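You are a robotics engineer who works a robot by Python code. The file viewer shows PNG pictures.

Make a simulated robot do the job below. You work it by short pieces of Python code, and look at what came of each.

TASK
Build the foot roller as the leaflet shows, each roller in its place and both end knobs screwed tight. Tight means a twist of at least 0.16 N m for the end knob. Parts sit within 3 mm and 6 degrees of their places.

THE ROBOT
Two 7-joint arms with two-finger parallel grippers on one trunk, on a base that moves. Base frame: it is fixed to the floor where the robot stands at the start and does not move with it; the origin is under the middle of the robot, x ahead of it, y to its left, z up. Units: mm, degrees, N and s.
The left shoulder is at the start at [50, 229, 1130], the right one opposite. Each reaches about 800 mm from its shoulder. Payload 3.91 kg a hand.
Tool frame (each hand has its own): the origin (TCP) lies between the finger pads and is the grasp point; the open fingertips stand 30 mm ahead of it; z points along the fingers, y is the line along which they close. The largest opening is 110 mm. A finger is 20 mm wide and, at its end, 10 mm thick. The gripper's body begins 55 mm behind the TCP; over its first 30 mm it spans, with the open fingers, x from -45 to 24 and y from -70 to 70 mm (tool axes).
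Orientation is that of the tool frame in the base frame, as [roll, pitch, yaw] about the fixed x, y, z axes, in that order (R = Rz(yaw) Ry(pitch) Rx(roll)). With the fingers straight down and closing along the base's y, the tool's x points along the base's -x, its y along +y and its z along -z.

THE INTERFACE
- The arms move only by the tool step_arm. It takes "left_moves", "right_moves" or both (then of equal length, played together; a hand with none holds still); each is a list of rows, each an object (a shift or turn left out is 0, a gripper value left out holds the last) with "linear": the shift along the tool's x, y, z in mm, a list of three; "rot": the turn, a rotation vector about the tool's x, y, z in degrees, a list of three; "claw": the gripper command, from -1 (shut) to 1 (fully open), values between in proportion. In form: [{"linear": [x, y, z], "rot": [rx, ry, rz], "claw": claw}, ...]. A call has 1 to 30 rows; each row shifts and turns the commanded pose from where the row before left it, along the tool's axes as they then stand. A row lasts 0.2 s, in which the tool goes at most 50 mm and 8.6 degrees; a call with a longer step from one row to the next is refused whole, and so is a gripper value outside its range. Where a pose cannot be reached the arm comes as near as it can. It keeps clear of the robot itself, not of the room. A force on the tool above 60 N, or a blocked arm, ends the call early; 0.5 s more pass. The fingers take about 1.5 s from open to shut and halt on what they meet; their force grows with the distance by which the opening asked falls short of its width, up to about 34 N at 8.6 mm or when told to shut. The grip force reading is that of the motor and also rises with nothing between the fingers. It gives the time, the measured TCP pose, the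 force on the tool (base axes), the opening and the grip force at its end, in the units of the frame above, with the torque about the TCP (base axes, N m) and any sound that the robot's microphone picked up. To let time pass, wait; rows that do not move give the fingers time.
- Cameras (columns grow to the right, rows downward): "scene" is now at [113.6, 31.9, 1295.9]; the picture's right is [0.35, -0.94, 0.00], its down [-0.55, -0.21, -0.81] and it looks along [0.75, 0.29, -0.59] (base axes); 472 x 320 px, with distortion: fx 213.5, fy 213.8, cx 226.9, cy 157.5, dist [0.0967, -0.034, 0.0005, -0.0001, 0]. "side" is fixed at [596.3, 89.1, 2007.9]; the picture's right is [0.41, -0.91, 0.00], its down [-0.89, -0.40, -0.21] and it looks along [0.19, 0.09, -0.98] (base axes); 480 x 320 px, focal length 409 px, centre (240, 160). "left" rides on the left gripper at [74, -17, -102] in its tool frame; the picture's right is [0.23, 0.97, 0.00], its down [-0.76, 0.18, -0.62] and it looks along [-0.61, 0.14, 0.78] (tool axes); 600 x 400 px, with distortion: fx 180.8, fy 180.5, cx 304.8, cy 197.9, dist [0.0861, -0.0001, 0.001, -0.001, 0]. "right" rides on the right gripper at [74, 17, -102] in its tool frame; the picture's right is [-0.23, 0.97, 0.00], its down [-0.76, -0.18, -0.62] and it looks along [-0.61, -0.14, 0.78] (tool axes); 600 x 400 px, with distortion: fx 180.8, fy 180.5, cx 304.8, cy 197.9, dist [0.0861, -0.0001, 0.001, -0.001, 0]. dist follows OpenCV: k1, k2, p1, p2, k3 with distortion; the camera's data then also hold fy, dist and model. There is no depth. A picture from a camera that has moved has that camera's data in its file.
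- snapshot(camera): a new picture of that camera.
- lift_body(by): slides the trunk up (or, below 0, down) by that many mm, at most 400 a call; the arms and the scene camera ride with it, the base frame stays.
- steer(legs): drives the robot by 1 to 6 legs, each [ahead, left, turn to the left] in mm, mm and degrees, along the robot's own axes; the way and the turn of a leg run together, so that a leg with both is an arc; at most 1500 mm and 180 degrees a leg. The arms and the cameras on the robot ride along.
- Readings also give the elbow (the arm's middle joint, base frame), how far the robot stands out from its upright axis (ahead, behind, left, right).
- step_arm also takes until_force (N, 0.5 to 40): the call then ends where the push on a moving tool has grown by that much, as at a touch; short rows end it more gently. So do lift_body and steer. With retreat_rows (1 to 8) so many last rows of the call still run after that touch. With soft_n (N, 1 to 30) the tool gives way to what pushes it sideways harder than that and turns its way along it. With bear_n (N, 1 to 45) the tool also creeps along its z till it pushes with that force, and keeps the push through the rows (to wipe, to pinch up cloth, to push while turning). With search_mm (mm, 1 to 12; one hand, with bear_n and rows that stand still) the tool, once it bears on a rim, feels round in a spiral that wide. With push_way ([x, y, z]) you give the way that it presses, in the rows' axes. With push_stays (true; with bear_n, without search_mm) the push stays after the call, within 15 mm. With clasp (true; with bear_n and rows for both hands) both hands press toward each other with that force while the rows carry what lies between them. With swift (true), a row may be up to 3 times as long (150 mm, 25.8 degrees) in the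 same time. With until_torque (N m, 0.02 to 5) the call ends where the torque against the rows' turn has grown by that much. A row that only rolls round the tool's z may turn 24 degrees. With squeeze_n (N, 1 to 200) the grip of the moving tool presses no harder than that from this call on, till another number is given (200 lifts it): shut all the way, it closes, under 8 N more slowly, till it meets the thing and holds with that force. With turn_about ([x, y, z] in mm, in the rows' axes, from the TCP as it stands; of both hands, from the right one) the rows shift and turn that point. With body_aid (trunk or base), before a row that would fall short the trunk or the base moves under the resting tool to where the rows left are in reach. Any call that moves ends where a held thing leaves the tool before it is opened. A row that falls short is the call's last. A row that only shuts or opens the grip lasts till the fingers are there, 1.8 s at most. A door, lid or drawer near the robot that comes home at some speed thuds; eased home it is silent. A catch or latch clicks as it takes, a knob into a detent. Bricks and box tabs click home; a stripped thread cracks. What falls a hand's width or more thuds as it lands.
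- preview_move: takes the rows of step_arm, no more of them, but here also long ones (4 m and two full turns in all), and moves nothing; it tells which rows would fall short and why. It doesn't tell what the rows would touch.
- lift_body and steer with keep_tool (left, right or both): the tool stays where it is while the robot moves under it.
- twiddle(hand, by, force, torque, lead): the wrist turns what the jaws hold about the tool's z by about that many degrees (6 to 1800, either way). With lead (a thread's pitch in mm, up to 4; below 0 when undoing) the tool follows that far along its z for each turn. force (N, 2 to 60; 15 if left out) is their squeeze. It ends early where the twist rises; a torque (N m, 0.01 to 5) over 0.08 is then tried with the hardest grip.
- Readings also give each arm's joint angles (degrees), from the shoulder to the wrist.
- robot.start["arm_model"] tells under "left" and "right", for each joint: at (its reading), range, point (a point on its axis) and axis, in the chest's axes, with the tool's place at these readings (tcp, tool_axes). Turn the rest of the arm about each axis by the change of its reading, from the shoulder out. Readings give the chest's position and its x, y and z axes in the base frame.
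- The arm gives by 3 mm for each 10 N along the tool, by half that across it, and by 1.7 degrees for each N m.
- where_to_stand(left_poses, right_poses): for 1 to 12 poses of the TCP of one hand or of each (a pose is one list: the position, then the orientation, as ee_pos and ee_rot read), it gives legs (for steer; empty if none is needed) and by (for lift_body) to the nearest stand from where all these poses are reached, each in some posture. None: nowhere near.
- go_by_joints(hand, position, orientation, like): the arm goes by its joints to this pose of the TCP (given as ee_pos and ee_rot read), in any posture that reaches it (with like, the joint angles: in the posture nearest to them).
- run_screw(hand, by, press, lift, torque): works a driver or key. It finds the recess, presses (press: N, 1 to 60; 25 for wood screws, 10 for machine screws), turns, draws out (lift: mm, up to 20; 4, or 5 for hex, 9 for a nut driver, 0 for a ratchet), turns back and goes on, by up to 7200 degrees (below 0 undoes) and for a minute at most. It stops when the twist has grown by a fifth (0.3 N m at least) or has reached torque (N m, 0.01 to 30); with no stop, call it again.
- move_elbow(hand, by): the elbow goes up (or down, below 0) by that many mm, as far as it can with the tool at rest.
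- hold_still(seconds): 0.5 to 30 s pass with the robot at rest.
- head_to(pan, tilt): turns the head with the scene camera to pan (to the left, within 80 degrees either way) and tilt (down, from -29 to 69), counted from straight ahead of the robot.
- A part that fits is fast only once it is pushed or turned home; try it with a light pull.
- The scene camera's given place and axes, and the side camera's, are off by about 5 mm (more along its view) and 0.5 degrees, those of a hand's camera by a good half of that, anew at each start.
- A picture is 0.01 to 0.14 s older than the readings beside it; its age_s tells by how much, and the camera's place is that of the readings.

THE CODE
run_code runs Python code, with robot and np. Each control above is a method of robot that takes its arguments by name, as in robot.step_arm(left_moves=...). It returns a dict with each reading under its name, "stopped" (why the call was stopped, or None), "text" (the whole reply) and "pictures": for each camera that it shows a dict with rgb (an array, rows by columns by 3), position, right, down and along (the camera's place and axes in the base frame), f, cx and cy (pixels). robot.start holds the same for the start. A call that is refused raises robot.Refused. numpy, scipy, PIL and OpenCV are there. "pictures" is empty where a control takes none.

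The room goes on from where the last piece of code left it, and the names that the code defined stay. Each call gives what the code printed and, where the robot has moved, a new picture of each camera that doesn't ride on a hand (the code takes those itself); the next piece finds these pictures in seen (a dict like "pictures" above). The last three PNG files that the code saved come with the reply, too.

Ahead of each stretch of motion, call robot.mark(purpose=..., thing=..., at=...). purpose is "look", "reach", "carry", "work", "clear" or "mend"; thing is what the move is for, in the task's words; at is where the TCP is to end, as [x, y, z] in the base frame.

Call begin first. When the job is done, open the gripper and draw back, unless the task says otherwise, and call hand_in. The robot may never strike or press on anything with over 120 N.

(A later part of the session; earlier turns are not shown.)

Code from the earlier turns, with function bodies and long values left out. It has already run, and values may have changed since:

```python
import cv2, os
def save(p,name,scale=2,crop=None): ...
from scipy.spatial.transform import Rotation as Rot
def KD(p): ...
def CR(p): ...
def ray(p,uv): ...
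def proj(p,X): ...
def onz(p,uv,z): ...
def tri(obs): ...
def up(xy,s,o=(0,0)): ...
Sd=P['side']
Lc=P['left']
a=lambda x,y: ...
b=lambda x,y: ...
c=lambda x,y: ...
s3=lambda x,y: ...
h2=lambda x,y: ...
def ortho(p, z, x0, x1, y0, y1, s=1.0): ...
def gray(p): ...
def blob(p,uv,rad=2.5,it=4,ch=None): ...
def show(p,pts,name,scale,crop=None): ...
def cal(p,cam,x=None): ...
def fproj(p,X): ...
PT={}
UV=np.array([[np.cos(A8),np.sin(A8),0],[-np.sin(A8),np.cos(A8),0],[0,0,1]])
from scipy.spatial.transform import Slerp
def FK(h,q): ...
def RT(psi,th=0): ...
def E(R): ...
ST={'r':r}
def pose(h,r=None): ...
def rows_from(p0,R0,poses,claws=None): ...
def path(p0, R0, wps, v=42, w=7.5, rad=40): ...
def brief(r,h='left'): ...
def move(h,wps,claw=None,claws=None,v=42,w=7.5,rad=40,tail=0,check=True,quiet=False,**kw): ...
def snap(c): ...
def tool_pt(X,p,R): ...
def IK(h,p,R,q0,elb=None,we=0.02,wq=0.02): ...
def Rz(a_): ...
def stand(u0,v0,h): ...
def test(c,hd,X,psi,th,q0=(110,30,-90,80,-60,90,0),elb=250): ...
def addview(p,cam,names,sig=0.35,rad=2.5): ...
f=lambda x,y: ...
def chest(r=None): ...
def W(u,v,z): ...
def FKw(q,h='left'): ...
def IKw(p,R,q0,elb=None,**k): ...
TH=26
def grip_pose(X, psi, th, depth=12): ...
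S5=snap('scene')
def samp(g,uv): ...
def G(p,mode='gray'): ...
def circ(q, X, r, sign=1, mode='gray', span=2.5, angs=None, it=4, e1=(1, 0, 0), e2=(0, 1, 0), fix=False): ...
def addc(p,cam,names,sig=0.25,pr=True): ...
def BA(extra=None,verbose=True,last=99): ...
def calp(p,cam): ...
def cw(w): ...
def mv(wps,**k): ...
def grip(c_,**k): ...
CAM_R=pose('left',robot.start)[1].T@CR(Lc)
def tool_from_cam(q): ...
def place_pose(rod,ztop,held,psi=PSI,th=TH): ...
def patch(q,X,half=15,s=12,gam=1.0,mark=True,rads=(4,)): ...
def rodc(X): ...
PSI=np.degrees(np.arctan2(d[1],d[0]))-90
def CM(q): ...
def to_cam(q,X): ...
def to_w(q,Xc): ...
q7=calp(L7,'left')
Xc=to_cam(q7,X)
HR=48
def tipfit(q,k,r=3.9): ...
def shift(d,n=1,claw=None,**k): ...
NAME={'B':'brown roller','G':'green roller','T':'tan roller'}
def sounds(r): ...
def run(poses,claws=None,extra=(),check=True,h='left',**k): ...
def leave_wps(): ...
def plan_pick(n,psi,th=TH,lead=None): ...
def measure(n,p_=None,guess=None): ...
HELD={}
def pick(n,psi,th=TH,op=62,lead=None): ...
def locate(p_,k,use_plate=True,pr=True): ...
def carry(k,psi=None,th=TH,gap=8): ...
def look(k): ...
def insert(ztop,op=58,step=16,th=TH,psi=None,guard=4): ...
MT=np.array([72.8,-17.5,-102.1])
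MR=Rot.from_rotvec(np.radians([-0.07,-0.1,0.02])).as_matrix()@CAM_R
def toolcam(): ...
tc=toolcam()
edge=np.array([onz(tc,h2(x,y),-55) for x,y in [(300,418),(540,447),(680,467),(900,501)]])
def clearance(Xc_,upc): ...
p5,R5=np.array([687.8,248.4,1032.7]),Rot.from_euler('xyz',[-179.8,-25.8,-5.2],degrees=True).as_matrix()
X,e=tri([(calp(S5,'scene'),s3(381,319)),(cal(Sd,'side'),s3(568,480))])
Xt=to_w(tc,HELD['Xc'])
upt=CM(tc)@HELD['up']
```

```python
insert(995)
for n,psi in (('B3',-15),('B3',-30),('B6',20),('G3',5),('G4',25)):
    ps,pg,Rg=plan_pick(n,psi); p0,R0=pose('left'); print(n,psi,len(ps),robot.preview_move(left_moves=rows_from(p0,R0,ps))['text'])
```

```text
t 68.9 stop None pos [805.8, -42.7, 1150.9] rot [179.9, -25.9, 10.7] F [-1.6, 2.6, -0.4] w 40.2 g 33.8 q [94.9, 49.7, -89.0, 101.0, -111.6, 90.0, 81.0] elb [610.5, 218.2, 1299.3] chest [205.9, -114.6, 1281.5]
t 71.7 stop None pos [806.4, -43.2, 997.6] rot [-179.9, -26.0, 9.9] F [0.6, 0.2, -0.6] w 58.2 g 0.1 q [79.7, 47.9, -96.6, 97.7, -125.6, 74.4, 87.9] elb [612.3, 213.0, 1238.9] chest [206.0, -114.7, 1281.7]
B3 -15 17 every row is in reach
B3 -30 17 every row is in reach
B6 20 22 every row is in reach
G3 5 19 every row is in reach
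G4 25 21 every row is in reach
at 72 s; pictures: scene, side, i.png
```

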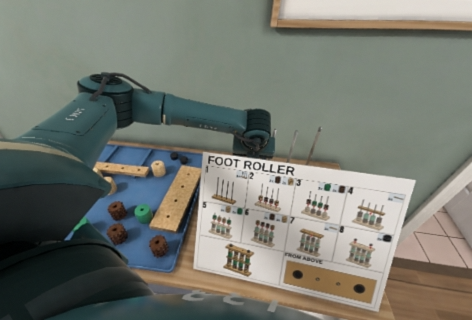

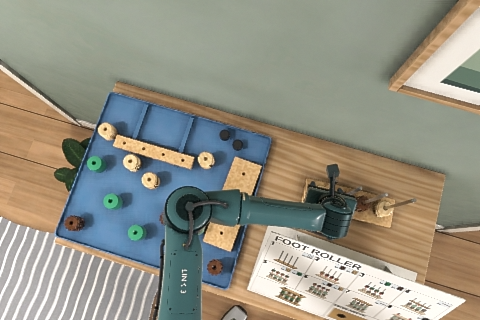

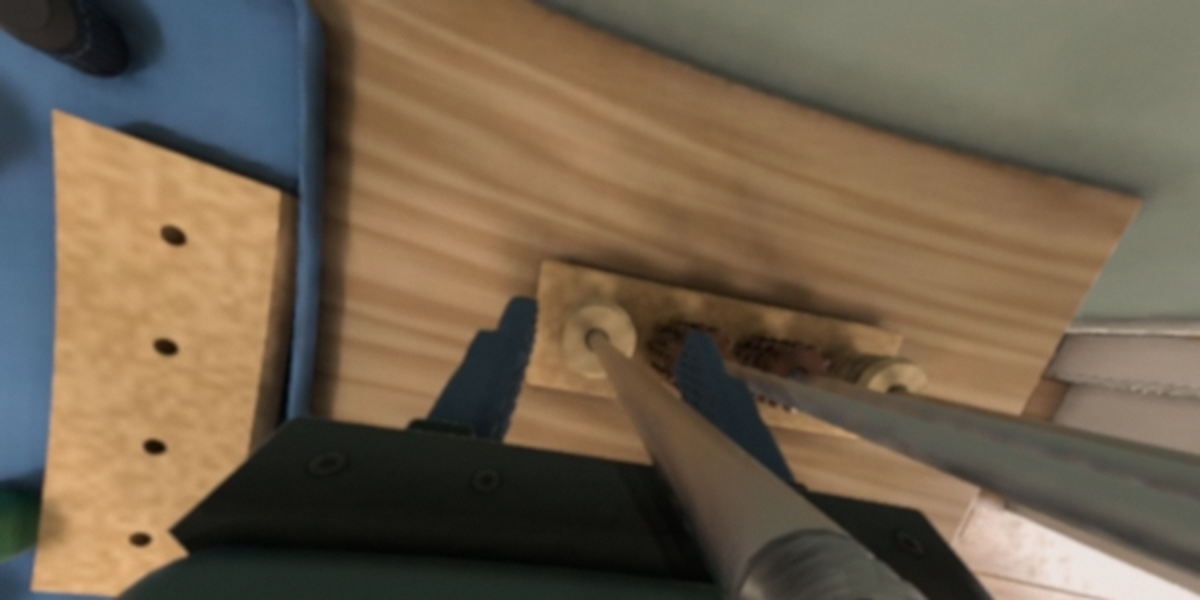

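```python
def shiftof(p_,box,ref=Sd):
    x0,y0,x1,y1=box; A=gray(ref)[y0:y1,x0:x1].astype('f4'); B=gray(p_)[y0-4:y1+4,x0-4:x1+4].astype('f4')
    Wm=np.array([[1,0,4],[0,1,4]],'f4')
    try: cc,Wm=cv2.findTransformECC(A,B,Wm,cv2.MOTION_TRANSLATION,(3,100,1e-5),None,1)
    except Exception as ex: return None
    return np.round((Wm[:,2]-4)*2.8,1).tolist(),round(cc,2)
def basecheck():
    s=snap('side'); print('base shift mm (left end, right end, tip4, leaflet, tray):',shiftof(s,(297,175,313,210)),shiftof(s,(382,212,398,232)),shiftof(s,(404,194,422,208)),shiftof(s,(440,285,472,310)),shiftof(s,(104,86,124,106))); return s
save(pick('G3',8),'a.png',1); save(HELD['pic'],'b.png',2,(0,0,600,300)); print(clearance(HELD['Xc'],HELD['up']))
s=basecheck(); save(s,'c.png',6,(280,160,440,250))
```

```text
t 76.9 stop None pos [551.1, 463.0, 913.3] rot [179.7, -25.8, 8.3] F [-0.4, -0.2, 0.5] w 40.7 g 33.5 q [100.3, 134.6, -128.1, 95.1, -96.2, 34.9, -9.4] elb [222.2, 369.4, 1238.2] chest [206.6, -115.7, 1286.2]
   err [-2.5 -1.7 -3.3]
held G3 res 0.12 px [309.  173.4] tool [7.8 0.4 6.1] vs map [ 0.1 -1.8  0. ]
(array([9.6, 0.2, 6.8]), np.float64(11.162132300157431))
base shift mm (left end, right end, tip4, leaflet, tray): ([0.30000001192092896, 0.699999988079071], 0.91) ([1.2999999523162842, -0.800000011920929], 0.88) ([-0.8999999761581421, -0.4000000059604645], 0.94) ([-0.0, -0.10000000149011612], 1.0) ([0.0, -0.10000000149011612], 0.99)
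at 77 s; pictures: scene, side, a.png, b.png, c.png
```

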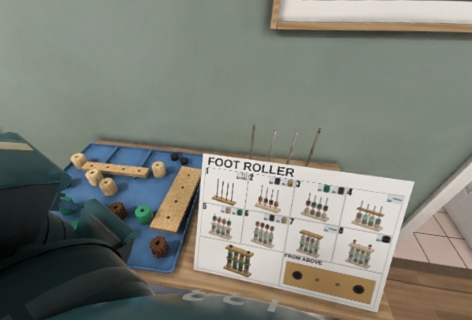

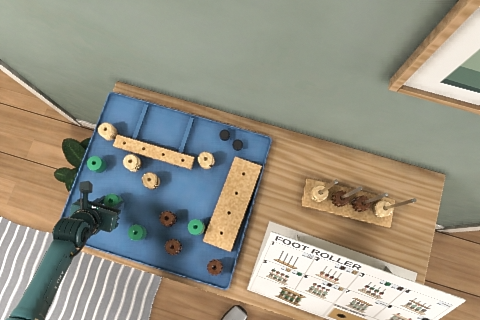

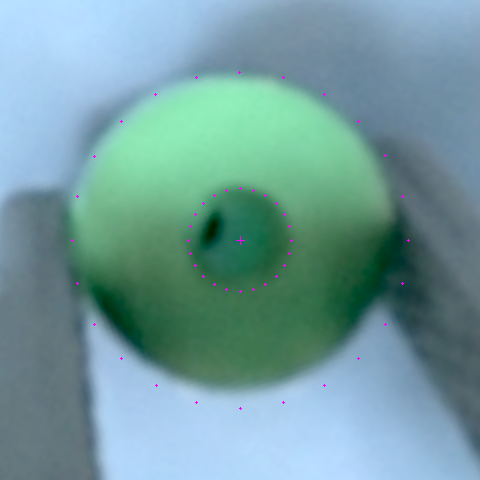

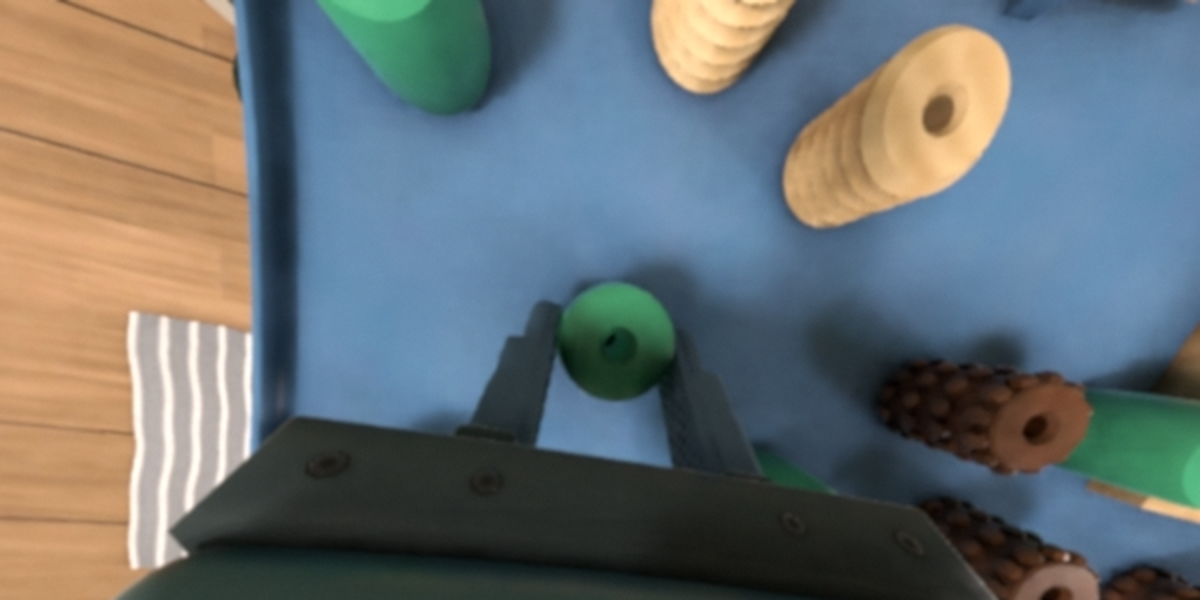

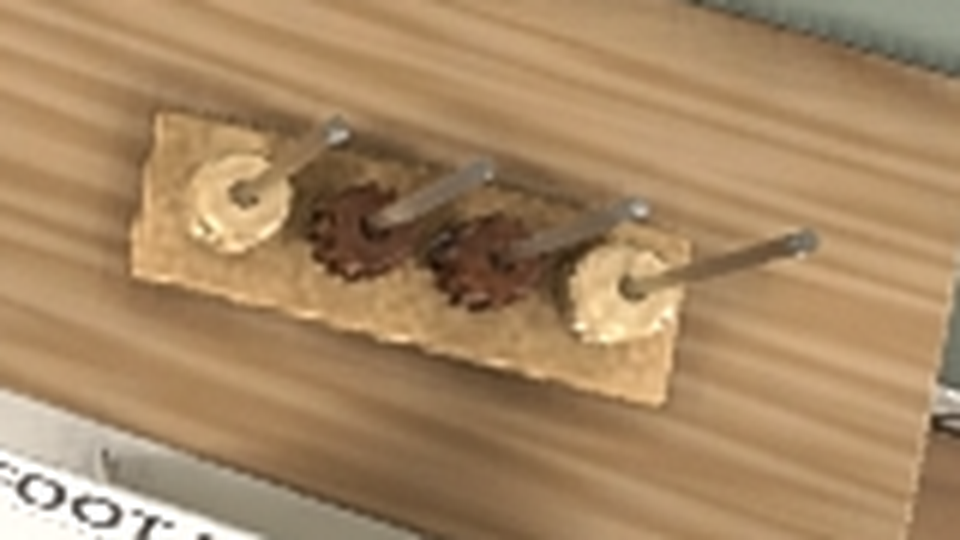

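```python
def reading(h='left'):
    r=ST['r']; return np.array(r[h+'_ee_pos'],float),Rot.from_euler('xyz',r[h+'_ee_rot'],degrees=True).as_matrix()
CMD={'p':reading()[0],'R':reading()[1],'n':1}
def pose(h,r=None):
    if r is not None: return np.array(r[h+'_ee_pos'],float),Rot.from_euler('xyz',r[h+'_ee_rot'],degrees=True).as_matrix()
    return (CMD['p'].copy(),CMD['R'].copy()) if h=='left' else reading(h)
def resync(): CMD.update(p=reading()[0],R=reading()[1],n=1)
def step(rows,**k):
    r=robot.step_arm(left_moves=rows,**k); ST['r']=r
    if r['stopped'] or any(x in k for x in('bear_n','soft_n','search_mm')): resync(); inn=''
    else:
        p,R=CMD['p'],CMD['R']
        for w in rows:
            p=p+R@np.array(w.get('linear',[0,0,0]),float); R=R@Rot.from_rotvec(w.get('rot',[0,0,0]),degrees=True).as_matrix()
        pr,Rr=reading(); dp=pr-p; dr=Rot.from_matrix(Rr@R.T).as_rotvec(); CMD['n']+=1; g=max(1/CMD['n'],0.25)
        CMD.update(p=p+g*dp,R=Rot.from_rotvec(g*dr).as_matrix()@R); inn=' | read-cmd %s %s'%(dp,np.round(np.degrees(dr),2).tolist())
    print('t',r['time'],r['stopped'],r['left_ee_pos'],r['left_ee_rot'],'F',r['left_ft_force'],'w',r['left_width'],'q',np.round(r['left_joint angles']).astype(int).tolist(),'elbz',r['left_elbow'][2],inn); sounds(r)
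    return r
def run(poses,claws=None,extra=(),check=True,**k):
    p0,R0=pose('left'); rows=rows_from(p0,R0,poses,claws)+list(extra); assert len(rows)<=30,len(rows)
    if check:
        pv=robot.preview_move(left_moves=rows)
        if 'every row is in reach' not in pv['text']: raise RuntimeError(pv['text'])
    return step(rows,**k)
def carry(k,psi=None,th=TH,gap=9):
    psi=PSI if psi is None else psi
    p0,R0=pose('left'); hl=to_w(tc,HELD['Xc'])
    Rn=RT(psi,th); pn=PT[k]+[0,0,HR+gap]-Rn@hl; u0=UV@p0
    Rm=Slerp([0,1],Rot.from_matrix([R0,Rn]))([0.65]).as_matrix()[0]
    wps=[(p0+[0,0,95],R0),(W(np.clip(0.35*u0[0]+0.65*770,735,800),min(10,u0[1]-40),1190),Rm),(pn+W(-8,10,max(24,1188-pn[2])),Rn),(pn,Rn)]
    robot.mark(purpose='carry',thing=NAME[HELD['n'][0]],at=pn.tolist())
    r=run(path(p0,R0,wps,v=46,w=8,rad=70)); assert r['stopped'] is None and r['left_width']>37
    return look(k)
def insert(ztop,op=58,step_=16,guard=4):
    Rt=pose('left')[1]; off=HELD['off']; L=lambda d:{'linear':(Rt.T@np.array(d,float)).tolist()}
    assert np.hypot(*off[:2])<5
    first=off[2]+13
    rows=[L([-off[0],-off[1],-3])]+[L([0,0,-(first-3)/4])]*4
    r=step(rows,until_force=guard)
    if r['stopped']: raise RuntimeError('stopped '+str(r['stopped']))
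    rest=HELD['top'][2]-first-ztop; n=int(np.ceil(rest/step_))+1; wt=np.ones(n); wt[0]=.6; wt[-1]=.5
    rows=[L([0,0,-rest*x/wt.sum()]) for x in wt]+[{'claw':cw(op)}]
    pv=robot.preview_move(left_moves=rows); assert 'every row is in reach' in pv['text'],pv['text']
    r=step(rows)
    robot.mark(purpose='clear',thing=NAME[HELD['n'][0]],at=r['left_ee_pos'])
    p_=snap('left'); save(p_,'i.png',2,(0,0,600,300)); return p_
carry('r2')
```

```text
t 81.0 None [812.2, -96.4, 1158.5] [179.8, -26.1, 10.3] F [-0.2, -0.5, -0.5] w 40.7 q [90, 40, -81, 94, -116, 95, 81] elbz 1283.8  | read-cmd [0.3 1.4 1.6] [-0.16, -0.13, 0.17]
   r1 [-0.1 -0.7] 0.05;   r4 [1.1 0.1] 0.17;   p2 [-0.8 -0.3] 0.04;   p3 [-1.1 -0.2] 0.05;   p4 [-0.9 -0.3] 0.09;
   fix [-0.71, 0.02, -0.15, 0.02, 0.04, 0.16]
bottom - tip [ 0.8  2.4 10. ] lean [-0.31, -0.18]
at 81 s; pictures: scene, side, h.png
```

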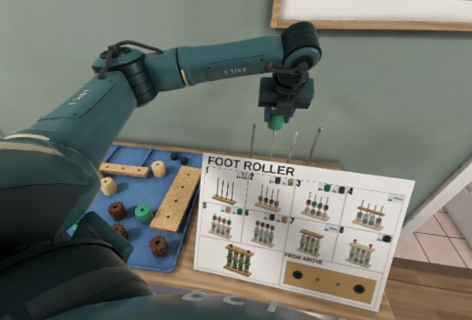

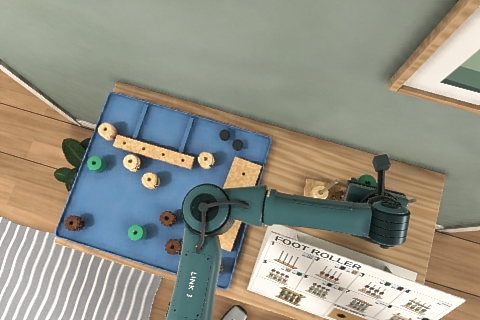

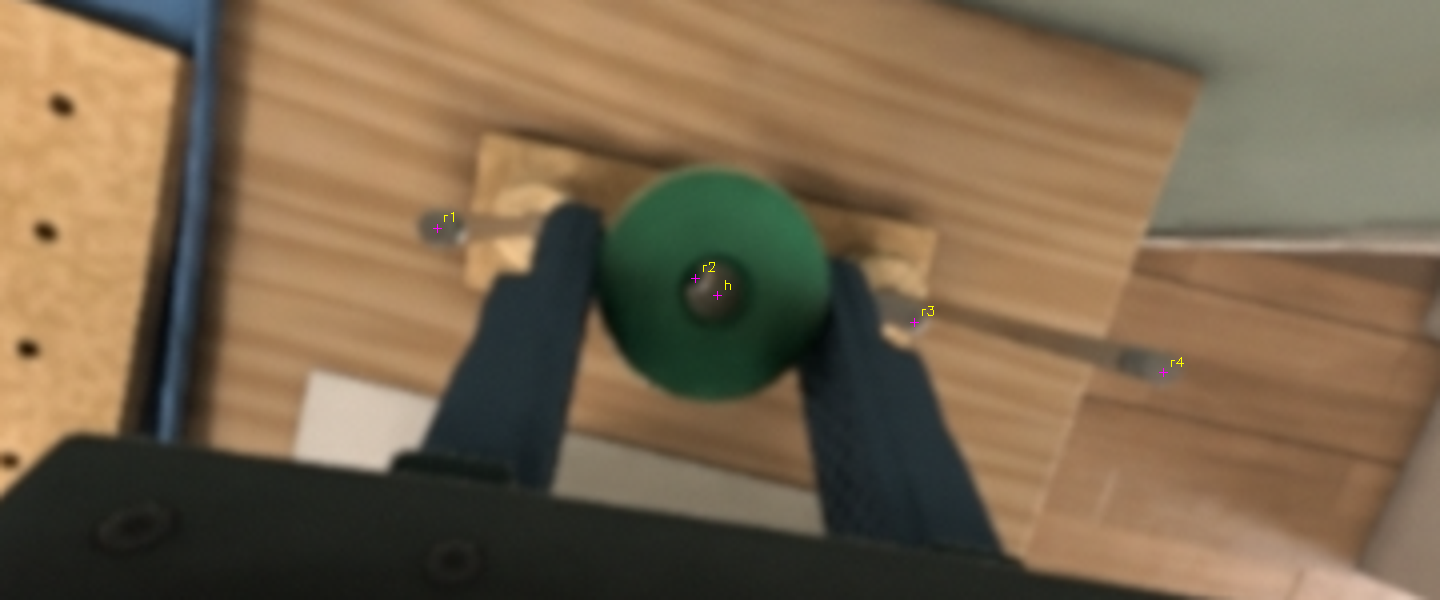

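```python
HELD['off'][:2]*=0.8
insert(988)
save(pick('G4',30),'a.png',1); save(HELD['pic'],'b.png',2,(0,0,600,300)); print(clearance(HELD['Xc'],HELD['up']))
s=basecheck()
```

```text
t 82.4 None [811.3, -97.8, 1135.1] [179.8, -26.1, 10.2] F [-0.1, -0.7, -0.5] w 40.7 q [87, 40, -82, 94, -118, 93, 82] elbz 1274.9  | read-cmd [-0.1  1.2  0.4] [-0.08, -0.07, -0.02]
t 85.1 None [811.9, -98.4, 990.4] [180.0, -26.0, 10.2] F [0.6, -0.3, 0.7] w 57.7 q [74, 38, -89, 90, -129, 79, 88] elbz 1210.4  | read-cmd [0.5 0.3 0.6] [0.11, 0.09, 0.08]
t 91.2 None [627.7, 553.0, 917.9] [179.8, -26.1, 30.0] F [0.1, -0.1, -0.2] w 40.5 q [98, 112, -134, 70, -84, 29, 10] elbz 1257.1  | read-cmd [-0.5 -0.1  1.3] [-0.11, -0.18, -0.09]
   err [-0.1 -0.   0.3]
held G4 res 0.21 px [306.9 177.8] tool [ 4.8 -1.6  8.7] vs map [0.  1.9 0. ]
(array([ 3.9,  0.1, 10. ]), np.float64(7.887129514273553))
base shift mm (left end, right end, tip4, leaflet, tray): ([0.30000001192092896, 0.6000000238418579], 0.91) ([1.399999976158142, -0.800000011920929], 0.88) ([-0.8999999761581421, -0.5], 0.94) ([-0.0, -0.10000000149011612], 1.0) ([0.0, -0.10000000149011612], 0.99)
at 91 s; pictures: scene, side, i.png, a.png, b.png
```

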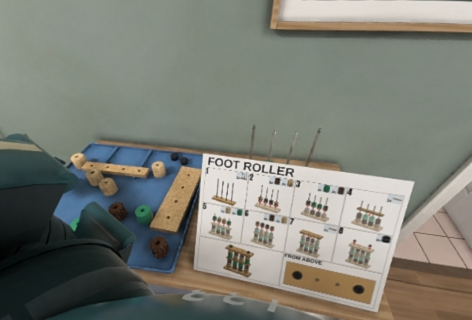

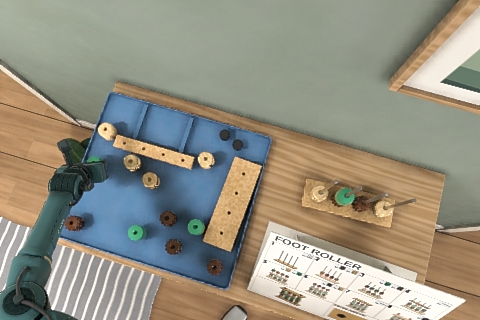

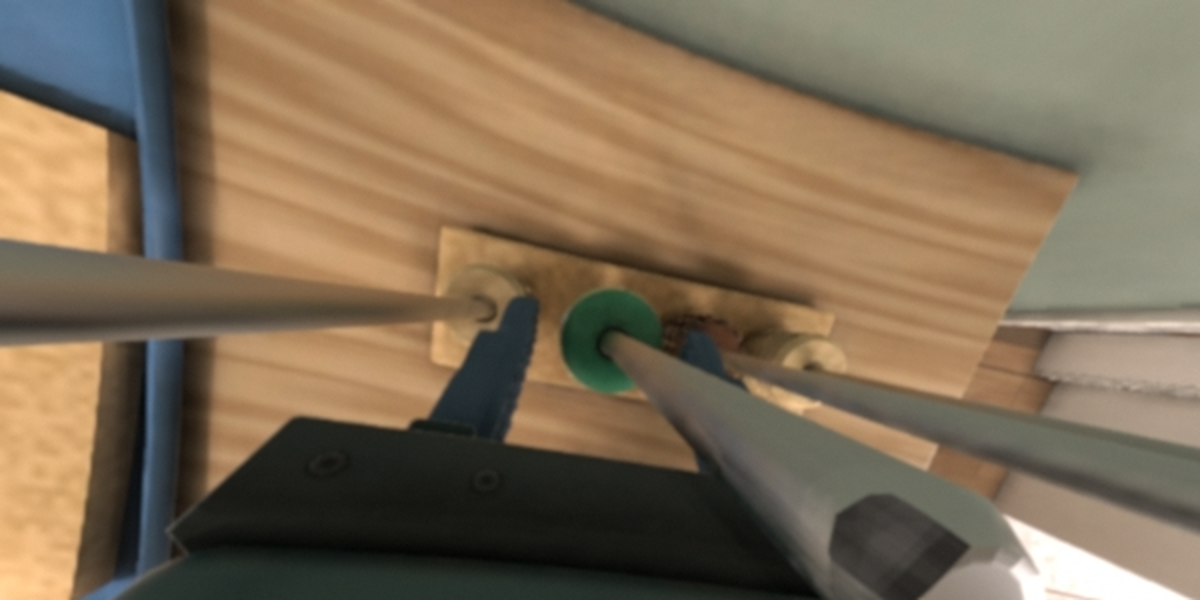

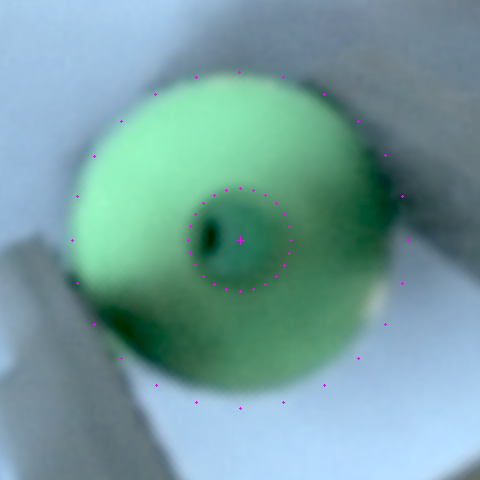

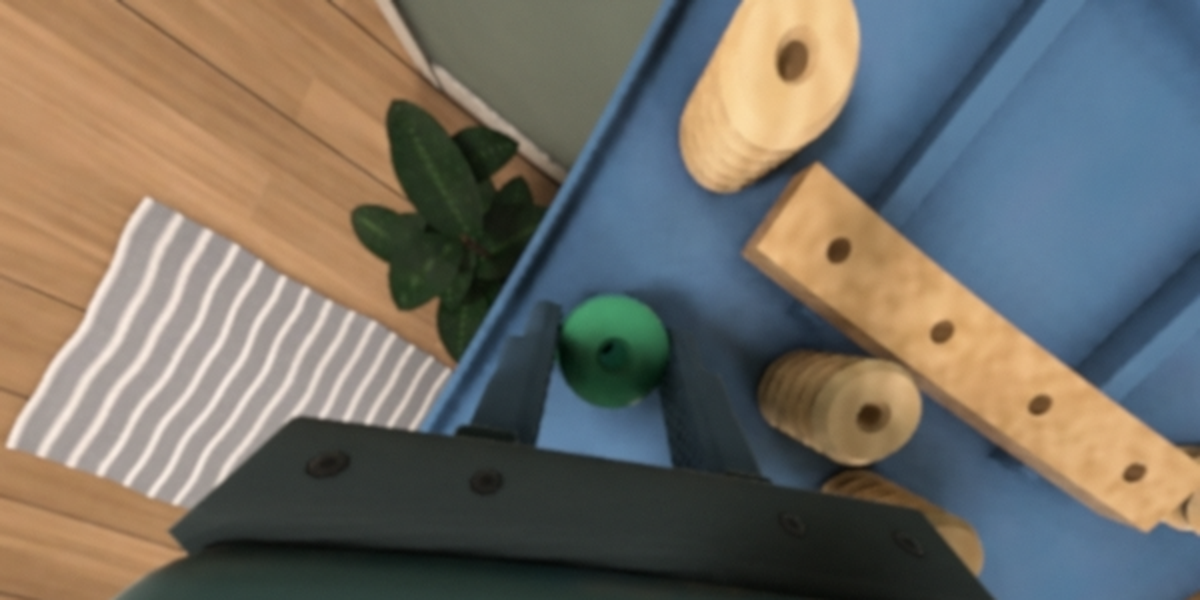

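```python
carry('r3'); print(ST['r']['left_elbow'],ST['r']['chest position'])
```

```text
t 95.7 None [826.5, -154.5, 1162.1] [-179.8, -26.0, 10.0] F [-0.4, 0.5, -0.3] w 40.5 q [88, 28, -79, 82, -119, 96, 80] elbz 1282.5  | read-cmd [ 0.8 -0.1 -0.2] [0.18, 0.03, 0.04]
   r1 [ 0.3 -0.3] 0.16;   r2 [ 0.7 -0.2] 0.14;   p2 [-0.3  1. ] 0.1;   p3 [-0.2  1. ] 0.13;   p4 [-0.1  0.8] 0.07;
   fix [-0.65, 0.26, -0.06, 0.01, 0.13, 0.03]
bottom - tip [0.6 1.  8.8] lean [0.08, -0.28]
[642.8, 108.1, 1282.5] [207.8, -114.6, 1286.1]
at 96 s; pictures: scene, side, h.png
```

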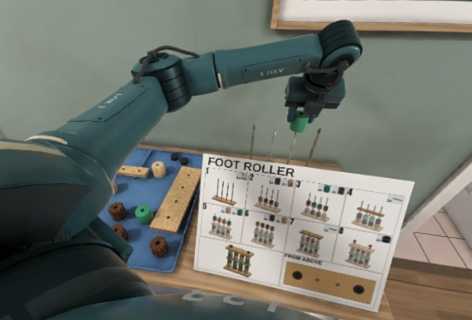

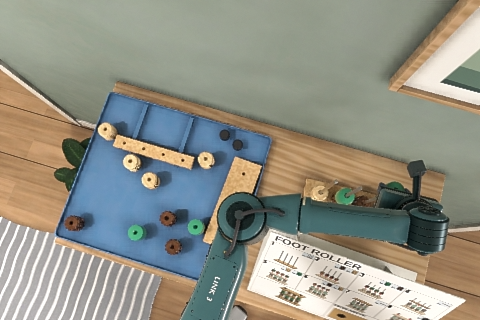

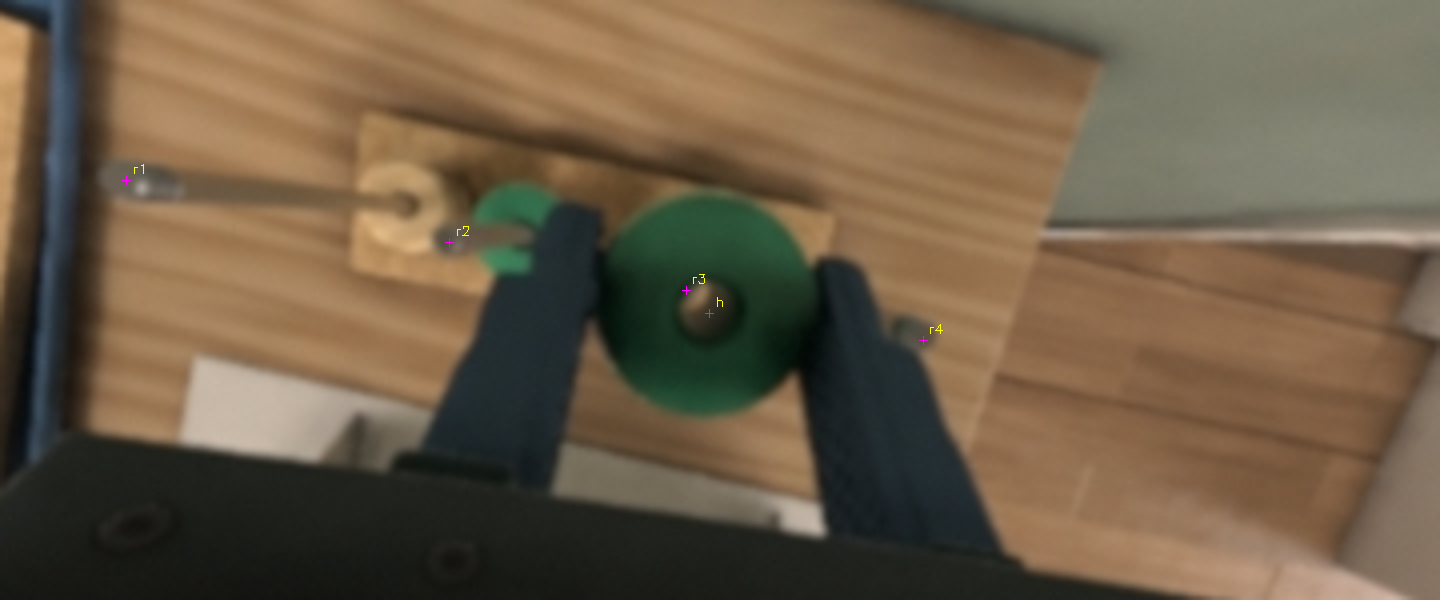

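```python
r=robot.move_elbow(hand='left',by=60); ST['r']=r; brief(r); print('read-cmd',reading()[0]-CMD['p'])
look('r3')
# height of the second layer, from the green roller on rod 2
q=HELD['q']
for z in (965,971,977):
    X,r_,e=circ(q,np.r_[PT['r2'][:2],z],20.5,-1,'gb',3,angs=np.arange(-10,110,8)); print(z,X-PT['r2'],round(r_,2),round(e,2))
if np.hypot(*HELD['off'][:2])<3.5:
    HELD['off'][:2]*=0.85; insert(1001)
```

```text
t 96.8 stop None pos [826.3, -154.4, 1161.7] rot [-179.8, -25.9, 9.9] F [0.2, 0.0, 0.2] w 40.5 g 33.7 q [102.1, 28.3, -99.5, 82.1, -104.8, 85.0, 84.2] elb [637.2, 111.9, 1342.1] chest [206.9, -115.0, 1284.6]
read-cmd [ 0.4  0.  -0.5]
   r1 [0.1 0.1] 0.08;   r2 [0.7 0.2] 0.08;   p2 [-0.   0.7] 0.12;   p3 [-0.   0.7] 0.06;   p4 [0.1 0.7] 0.1;
   fix [-0.21, 0.28, -0.02, -0.02, 0.07, 0.03]
bottom - tip [0.3 0.7 8.4] lean [0.21, -0.3]
965 [   0.8    2.1 -133. ] 18.96 0.23
971 [   0.9    1.1 -127. ] 18.92 0.2
977 [   1.1    0.1 -121. ] 18.85 0.13
t 98.1 None [825.8, -156.8, 1140.1] [-179.8, -25.9, 9.9] F [-0.4, -0.2, -0.2] w 40.5 q [100, 28, -100, 82, -106, 83, 85] elbz 1328.8  | read-cmd [ 0.2 -1.8 -0.8] [0.12, 0.12, -0.07]
t 100.6 None [827.1, -156.6, 1009.5] [-179.7, -25.9, 9.9] F [0.2, 0.0, -0.7] w 57.6 q [88, 26, -106, 79, -116, 72, 92] elbz 1267.2  | read-cmd [ 1.5 -1.2  0.9] [0.18, 0.11, -0.01]
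at 101 s; pictures: scene, side, h.png, i.png
```

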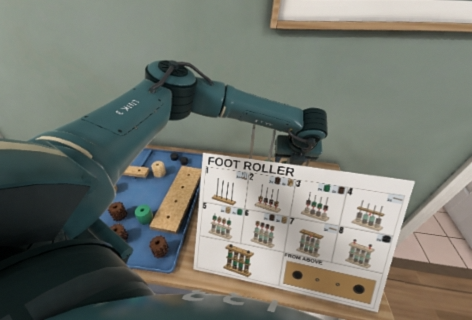

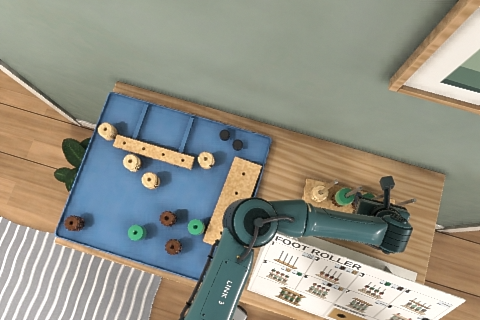

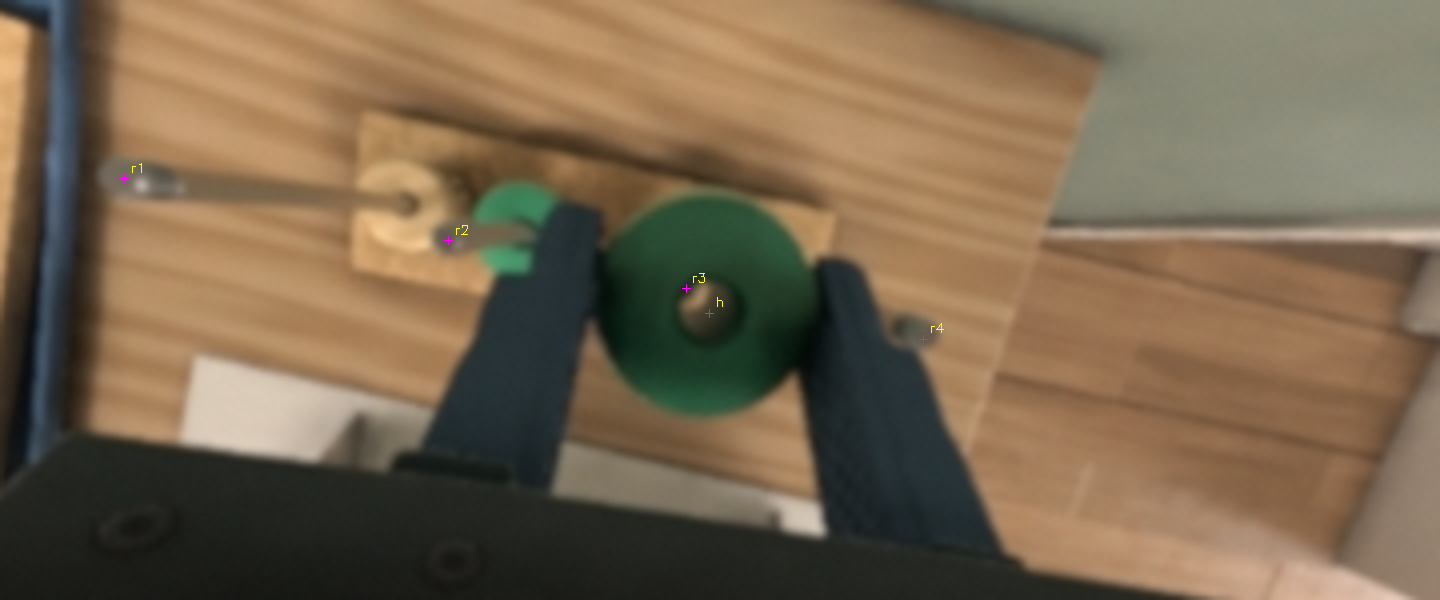

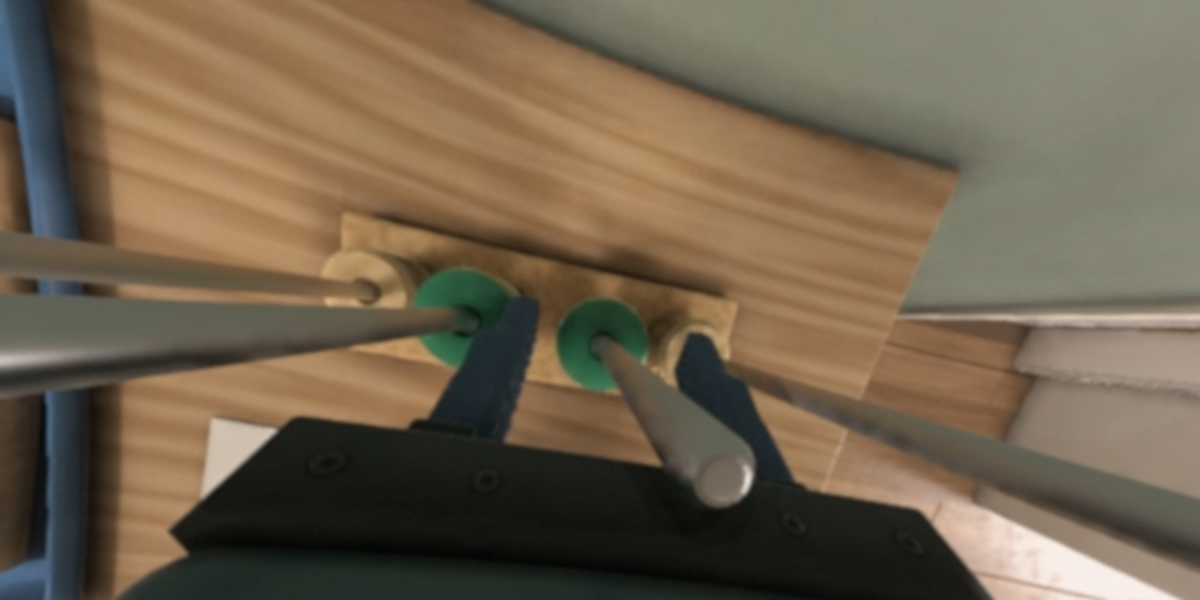

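```python
save(pick('B3',-12),'a.png',1); c_=clearance(HELD['Xc'],HELD['up']); print(c_)
assert c_[1]>3 and abs(c_[0][1])<1
carry('r4'); print(ST['r']['left_elbow'])
```

```text
t 105.9 None [573.6, 308.9, 915.1] [-179.7, -26.1, -12.1] F [-0.2, 0.0, 0.0] w 40.6 q [99, 131, -134, 117, -118, 35, 6] elbz 1240.0  | read-cmd [-1.6  0.5 -1.5] [0.24, -0.15, 0.03]
   err [-0.4  0.1 -0.4]
held B3 res 0.24 px [309.1 176.3] tool [5.3 0.5 8.2] vs map [ 0.8 -0.6  0. ]
(array([6.7, 1. , 7.9]), np.float64(9.474984408734942))
t 110.1 None [834.7, -211.6, 1174.5] [179.9, -25.9, 10.1] F [0.1, 0.9, 0.3] w 40.6 q [97, 18, -90, 69, -110, 90, 80] elbz 1319.8  | read-cmd [ 0.6 -0.6  0.8] [-0.11, 0.08, 0.01]
   r1 [-0.1 -0.1] 0.2;   r2 [ 0.9 -0.2] 0.1;   r3 [ 1.7 -1.7] 0.57;   p1 [-0.4  0.1] 0.1;   p2 [-0.6  0.1] 0.18;   p3 [-0.6 -0.1] 0.1;   p4 [-0.7 -0.3] 0.1;
   fix [-0.24, 0.46, -0.01, 0.08, 0.02, 0.05]
bottom - tip [0.  0.3 9.3] lean [0.19, 0.29]
[640.3, 50.3, 1319.8]
at 110 s; pictures: scene, side, a.png, h.png
```

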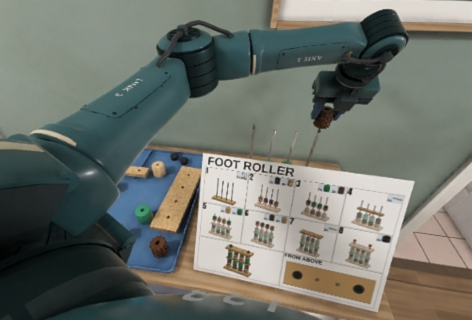

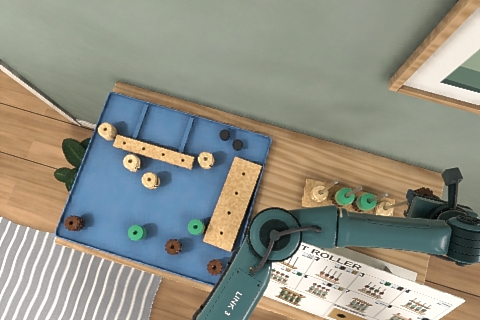

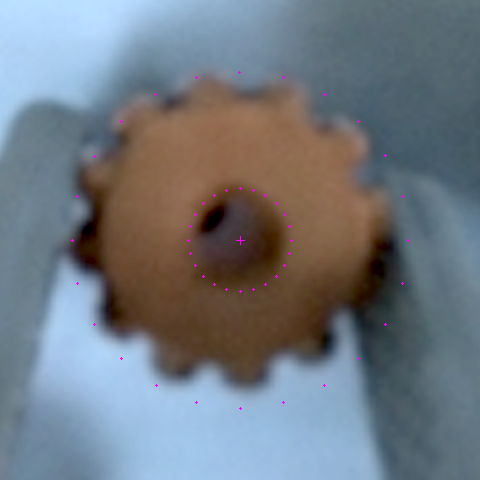

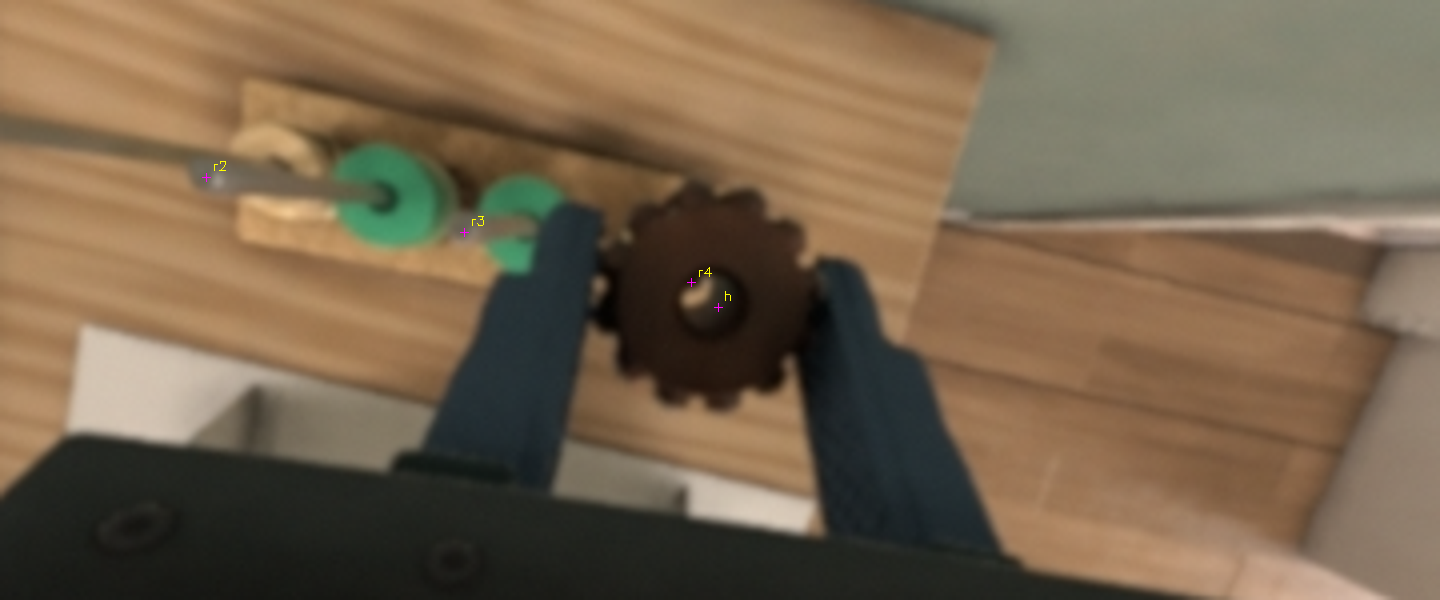

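```python
def measure(n,p_=None,guess=None):
    p_=p_ or snap('left'); q=cal(p_,'left'); z=PT[n][2]; up_=CM(q).T@np.array([0,0,1.])
    g=G(q,'r' if n[0]!='G' else 'g'); X0=onz(q,guess or (307.2,177),z); Xt=to_w(tc,to_cam(q,X0))
    Rw=CM(q)@CM(tc).T; ey=Rw[:,1].copy(); ey[2]=0; ey/=np.linalg.norm(ey); ex=np.cross([0,0,1.],ey)
    X0=X0-ey*Xt[1]; an=np.radians(np.arange(0,360,8)); D=np.stack([np.cos(an),np.sin(an),0*an],1); sc=[]
    ts=np.arange(-6,6.01,.1)
    for t in ts:
        a_=samp(g,fproj(q,X0+ex*t+D*7.1)); b_=samp(g,fproj(q,X0+ex*t+D*5.7)); sc.append(np.sqrt(np.clip((a_-b_)/(a_+b_+5),0,None)).mean())
    Xn=X0+ex*ts[int(np.argmax(sc))]
    HELD.update(n=n,Xc=to_cam(q,Xn),pic=p_,up=up_)
    print('held',n,'score',round(max(sc),2),'px',fproj(q,Xn)[0],'tool',to_w(tc,HELD['Xc']),'vs map',Xn-PT[n])
    return patch(q,Xn,30,8,0.6,rads=(6.4,20.5))
old=to_w(HELD['q'],HELD['Xc']); im1=measure('B3',HELD['pic']); d=to_w(HELD['q'],HELD['Xc'])-old; print(d)
HELD['off']=HELD['off']+d; HELD['off'][:2]*=0.85
insert(1001)
im2=pick('B6',15); save(np.hstack([im1,im2]),'a.png',1); c_=clearance(HELD['Xc'],HELD['up']); print(c_)
assert c_[1]>3
carry('r1'); print(ST['r']['left_elbow'])
```

```text
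held B3 score 0.37 px [307.7 175.9] tool [ 6.8 -0.   7.9] vs map [1.1 0.3 0. ]
[-0.1  1.  -0. ]
t 111.5 None [835.3, -210.4, 1151.4] [-180.0, -25.9, 10.1] F [0.1, 0.8, -0.2] w 40.6 q [95, 18, -91, 70, -112, 88, 82] elbz 1309.9  | read-cmd [ 1.   1.8 -0.1] [0.01, 0.08, 0.05]
t 114.2 None [835.4, -212.5, 1005.8] [-180.0, -25.8, 10.1] F [0.5, 0.6, -0.1] w 58.5 q [83, 16, -98, 66, -119, 75, 87] elbz 1241.8  | read-cmd [ 0.9 -0.8  0.9] [-0.01, 0.16, 0.04]
t 120.9 None [457.8, 530.7, 915.4] [179.7, -26.0, 15.3] F [0.4, 0.9, -0.7] w 40.4 q [90, 139, -129, 86, -68, 27, -34] elbz 1273.9  | read-cmd [-1.3 -0.9 -1.3] [-0.26, -0.07, 0.17]
   err [-0.3 -0.2 -0.3]
held B6 score 0.37 px [307.9 176.2] tool [ 7.3 -0.   6.7] vs map [-0.   0.7  0. ]
(array([ 7.3, -0. ,  6.7]), np.float64(9.303820353410782))
t 125.2 None [802.4, -40.0, 1172.1] [179.8, -26.1, 10.2] F [0.9, -0.2, -0.7] w 40.4 q [-48, 141, 43, 102, -88, 64, 85] elbz 1439.8  | read-cmd [-1.5  0.4 -0.2] [-0.16, -0.13, 0.07]
   r3 [0.2 0.7] 0.08;   r4 [ 0.4 -0. ] 0.32;   p2 [-1.4  1.2] 0.06;   p3 [-1.2  1.3] 0.09;   p4 [-1.3  0.8] 0.06;
   fix [0.27, 0.13, 0.51, 0.06, 0.07, 0.14]
bottom - tip [-2.9  0.5  7.6] lean [-0.06, 0.03]
[578.7, 192.9, 1439.8]
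at 125 s; pictures: scene, side, i.png, a.png, h.png
```

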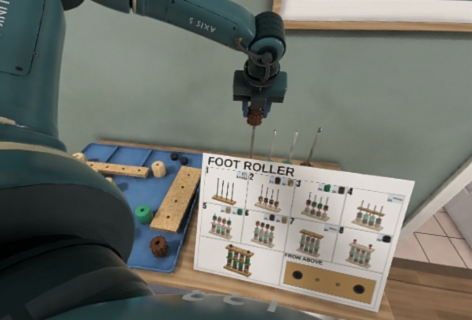

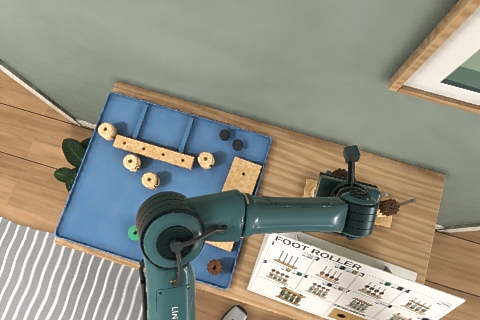

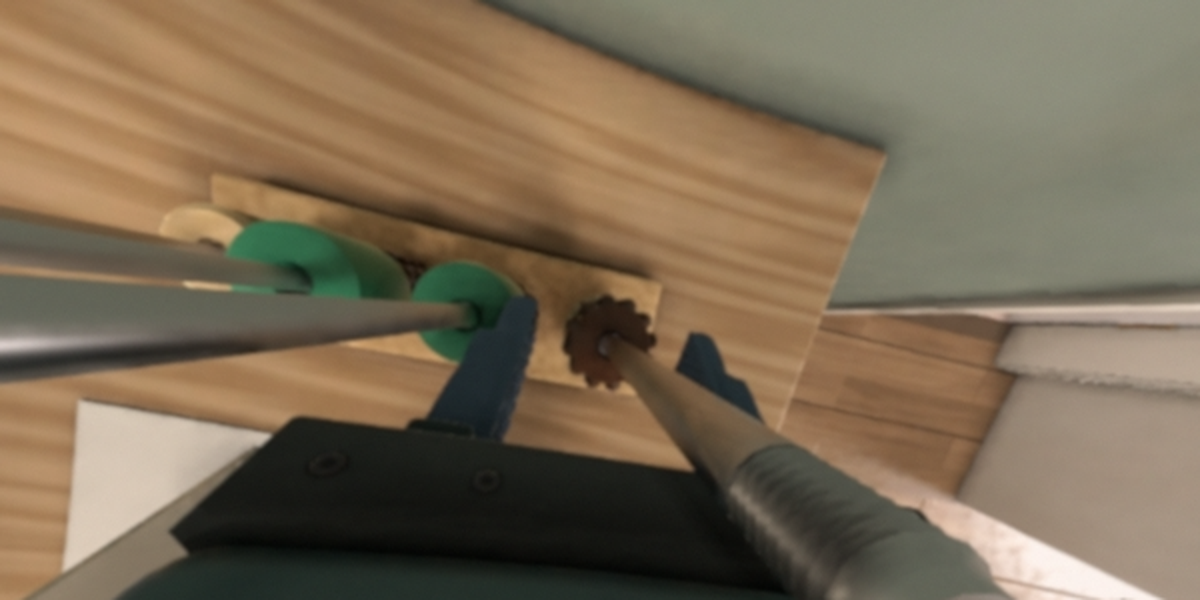

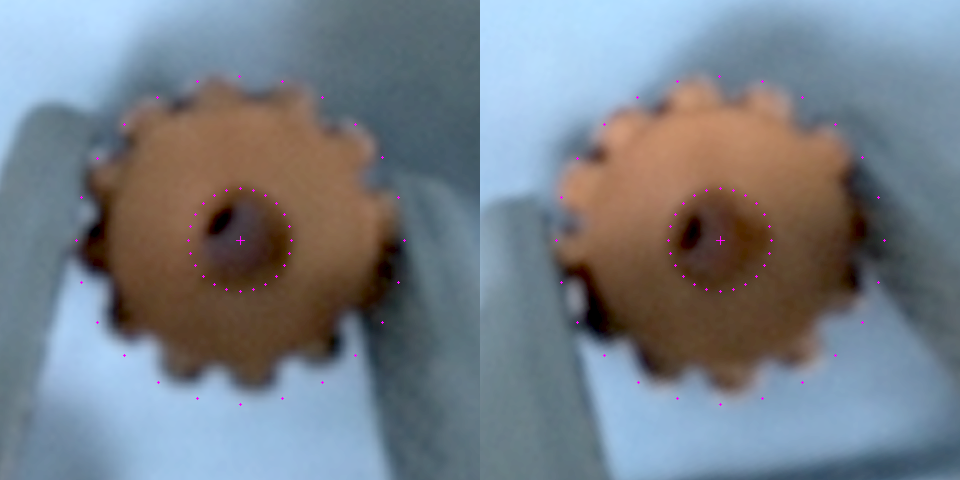

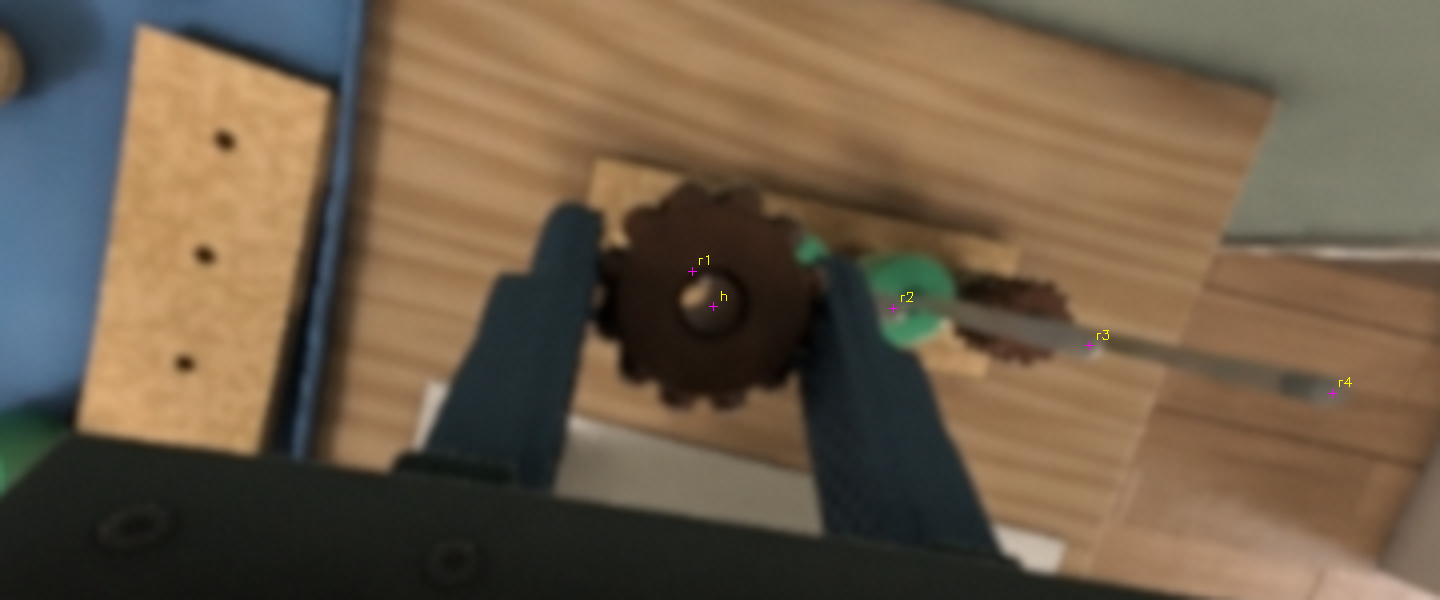

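```python
Rt=pose('left')[1]
print(robot.preview_move(left_moves=[{'linear':(Rt.T@np.array([0.25,0,-17])).tolist()}]*10)['text'])
```

```text
left hand would fall short: row 10 (row 10: joint 1, 2 at its end (1 is at the shoulder); short by 3.0 mm and 0.0 degrees; another posture of the arm reaches the last pose; with body_aid the robot looks for a place from which the rows are in reach)
at 125 s; pictures: scene, side
```

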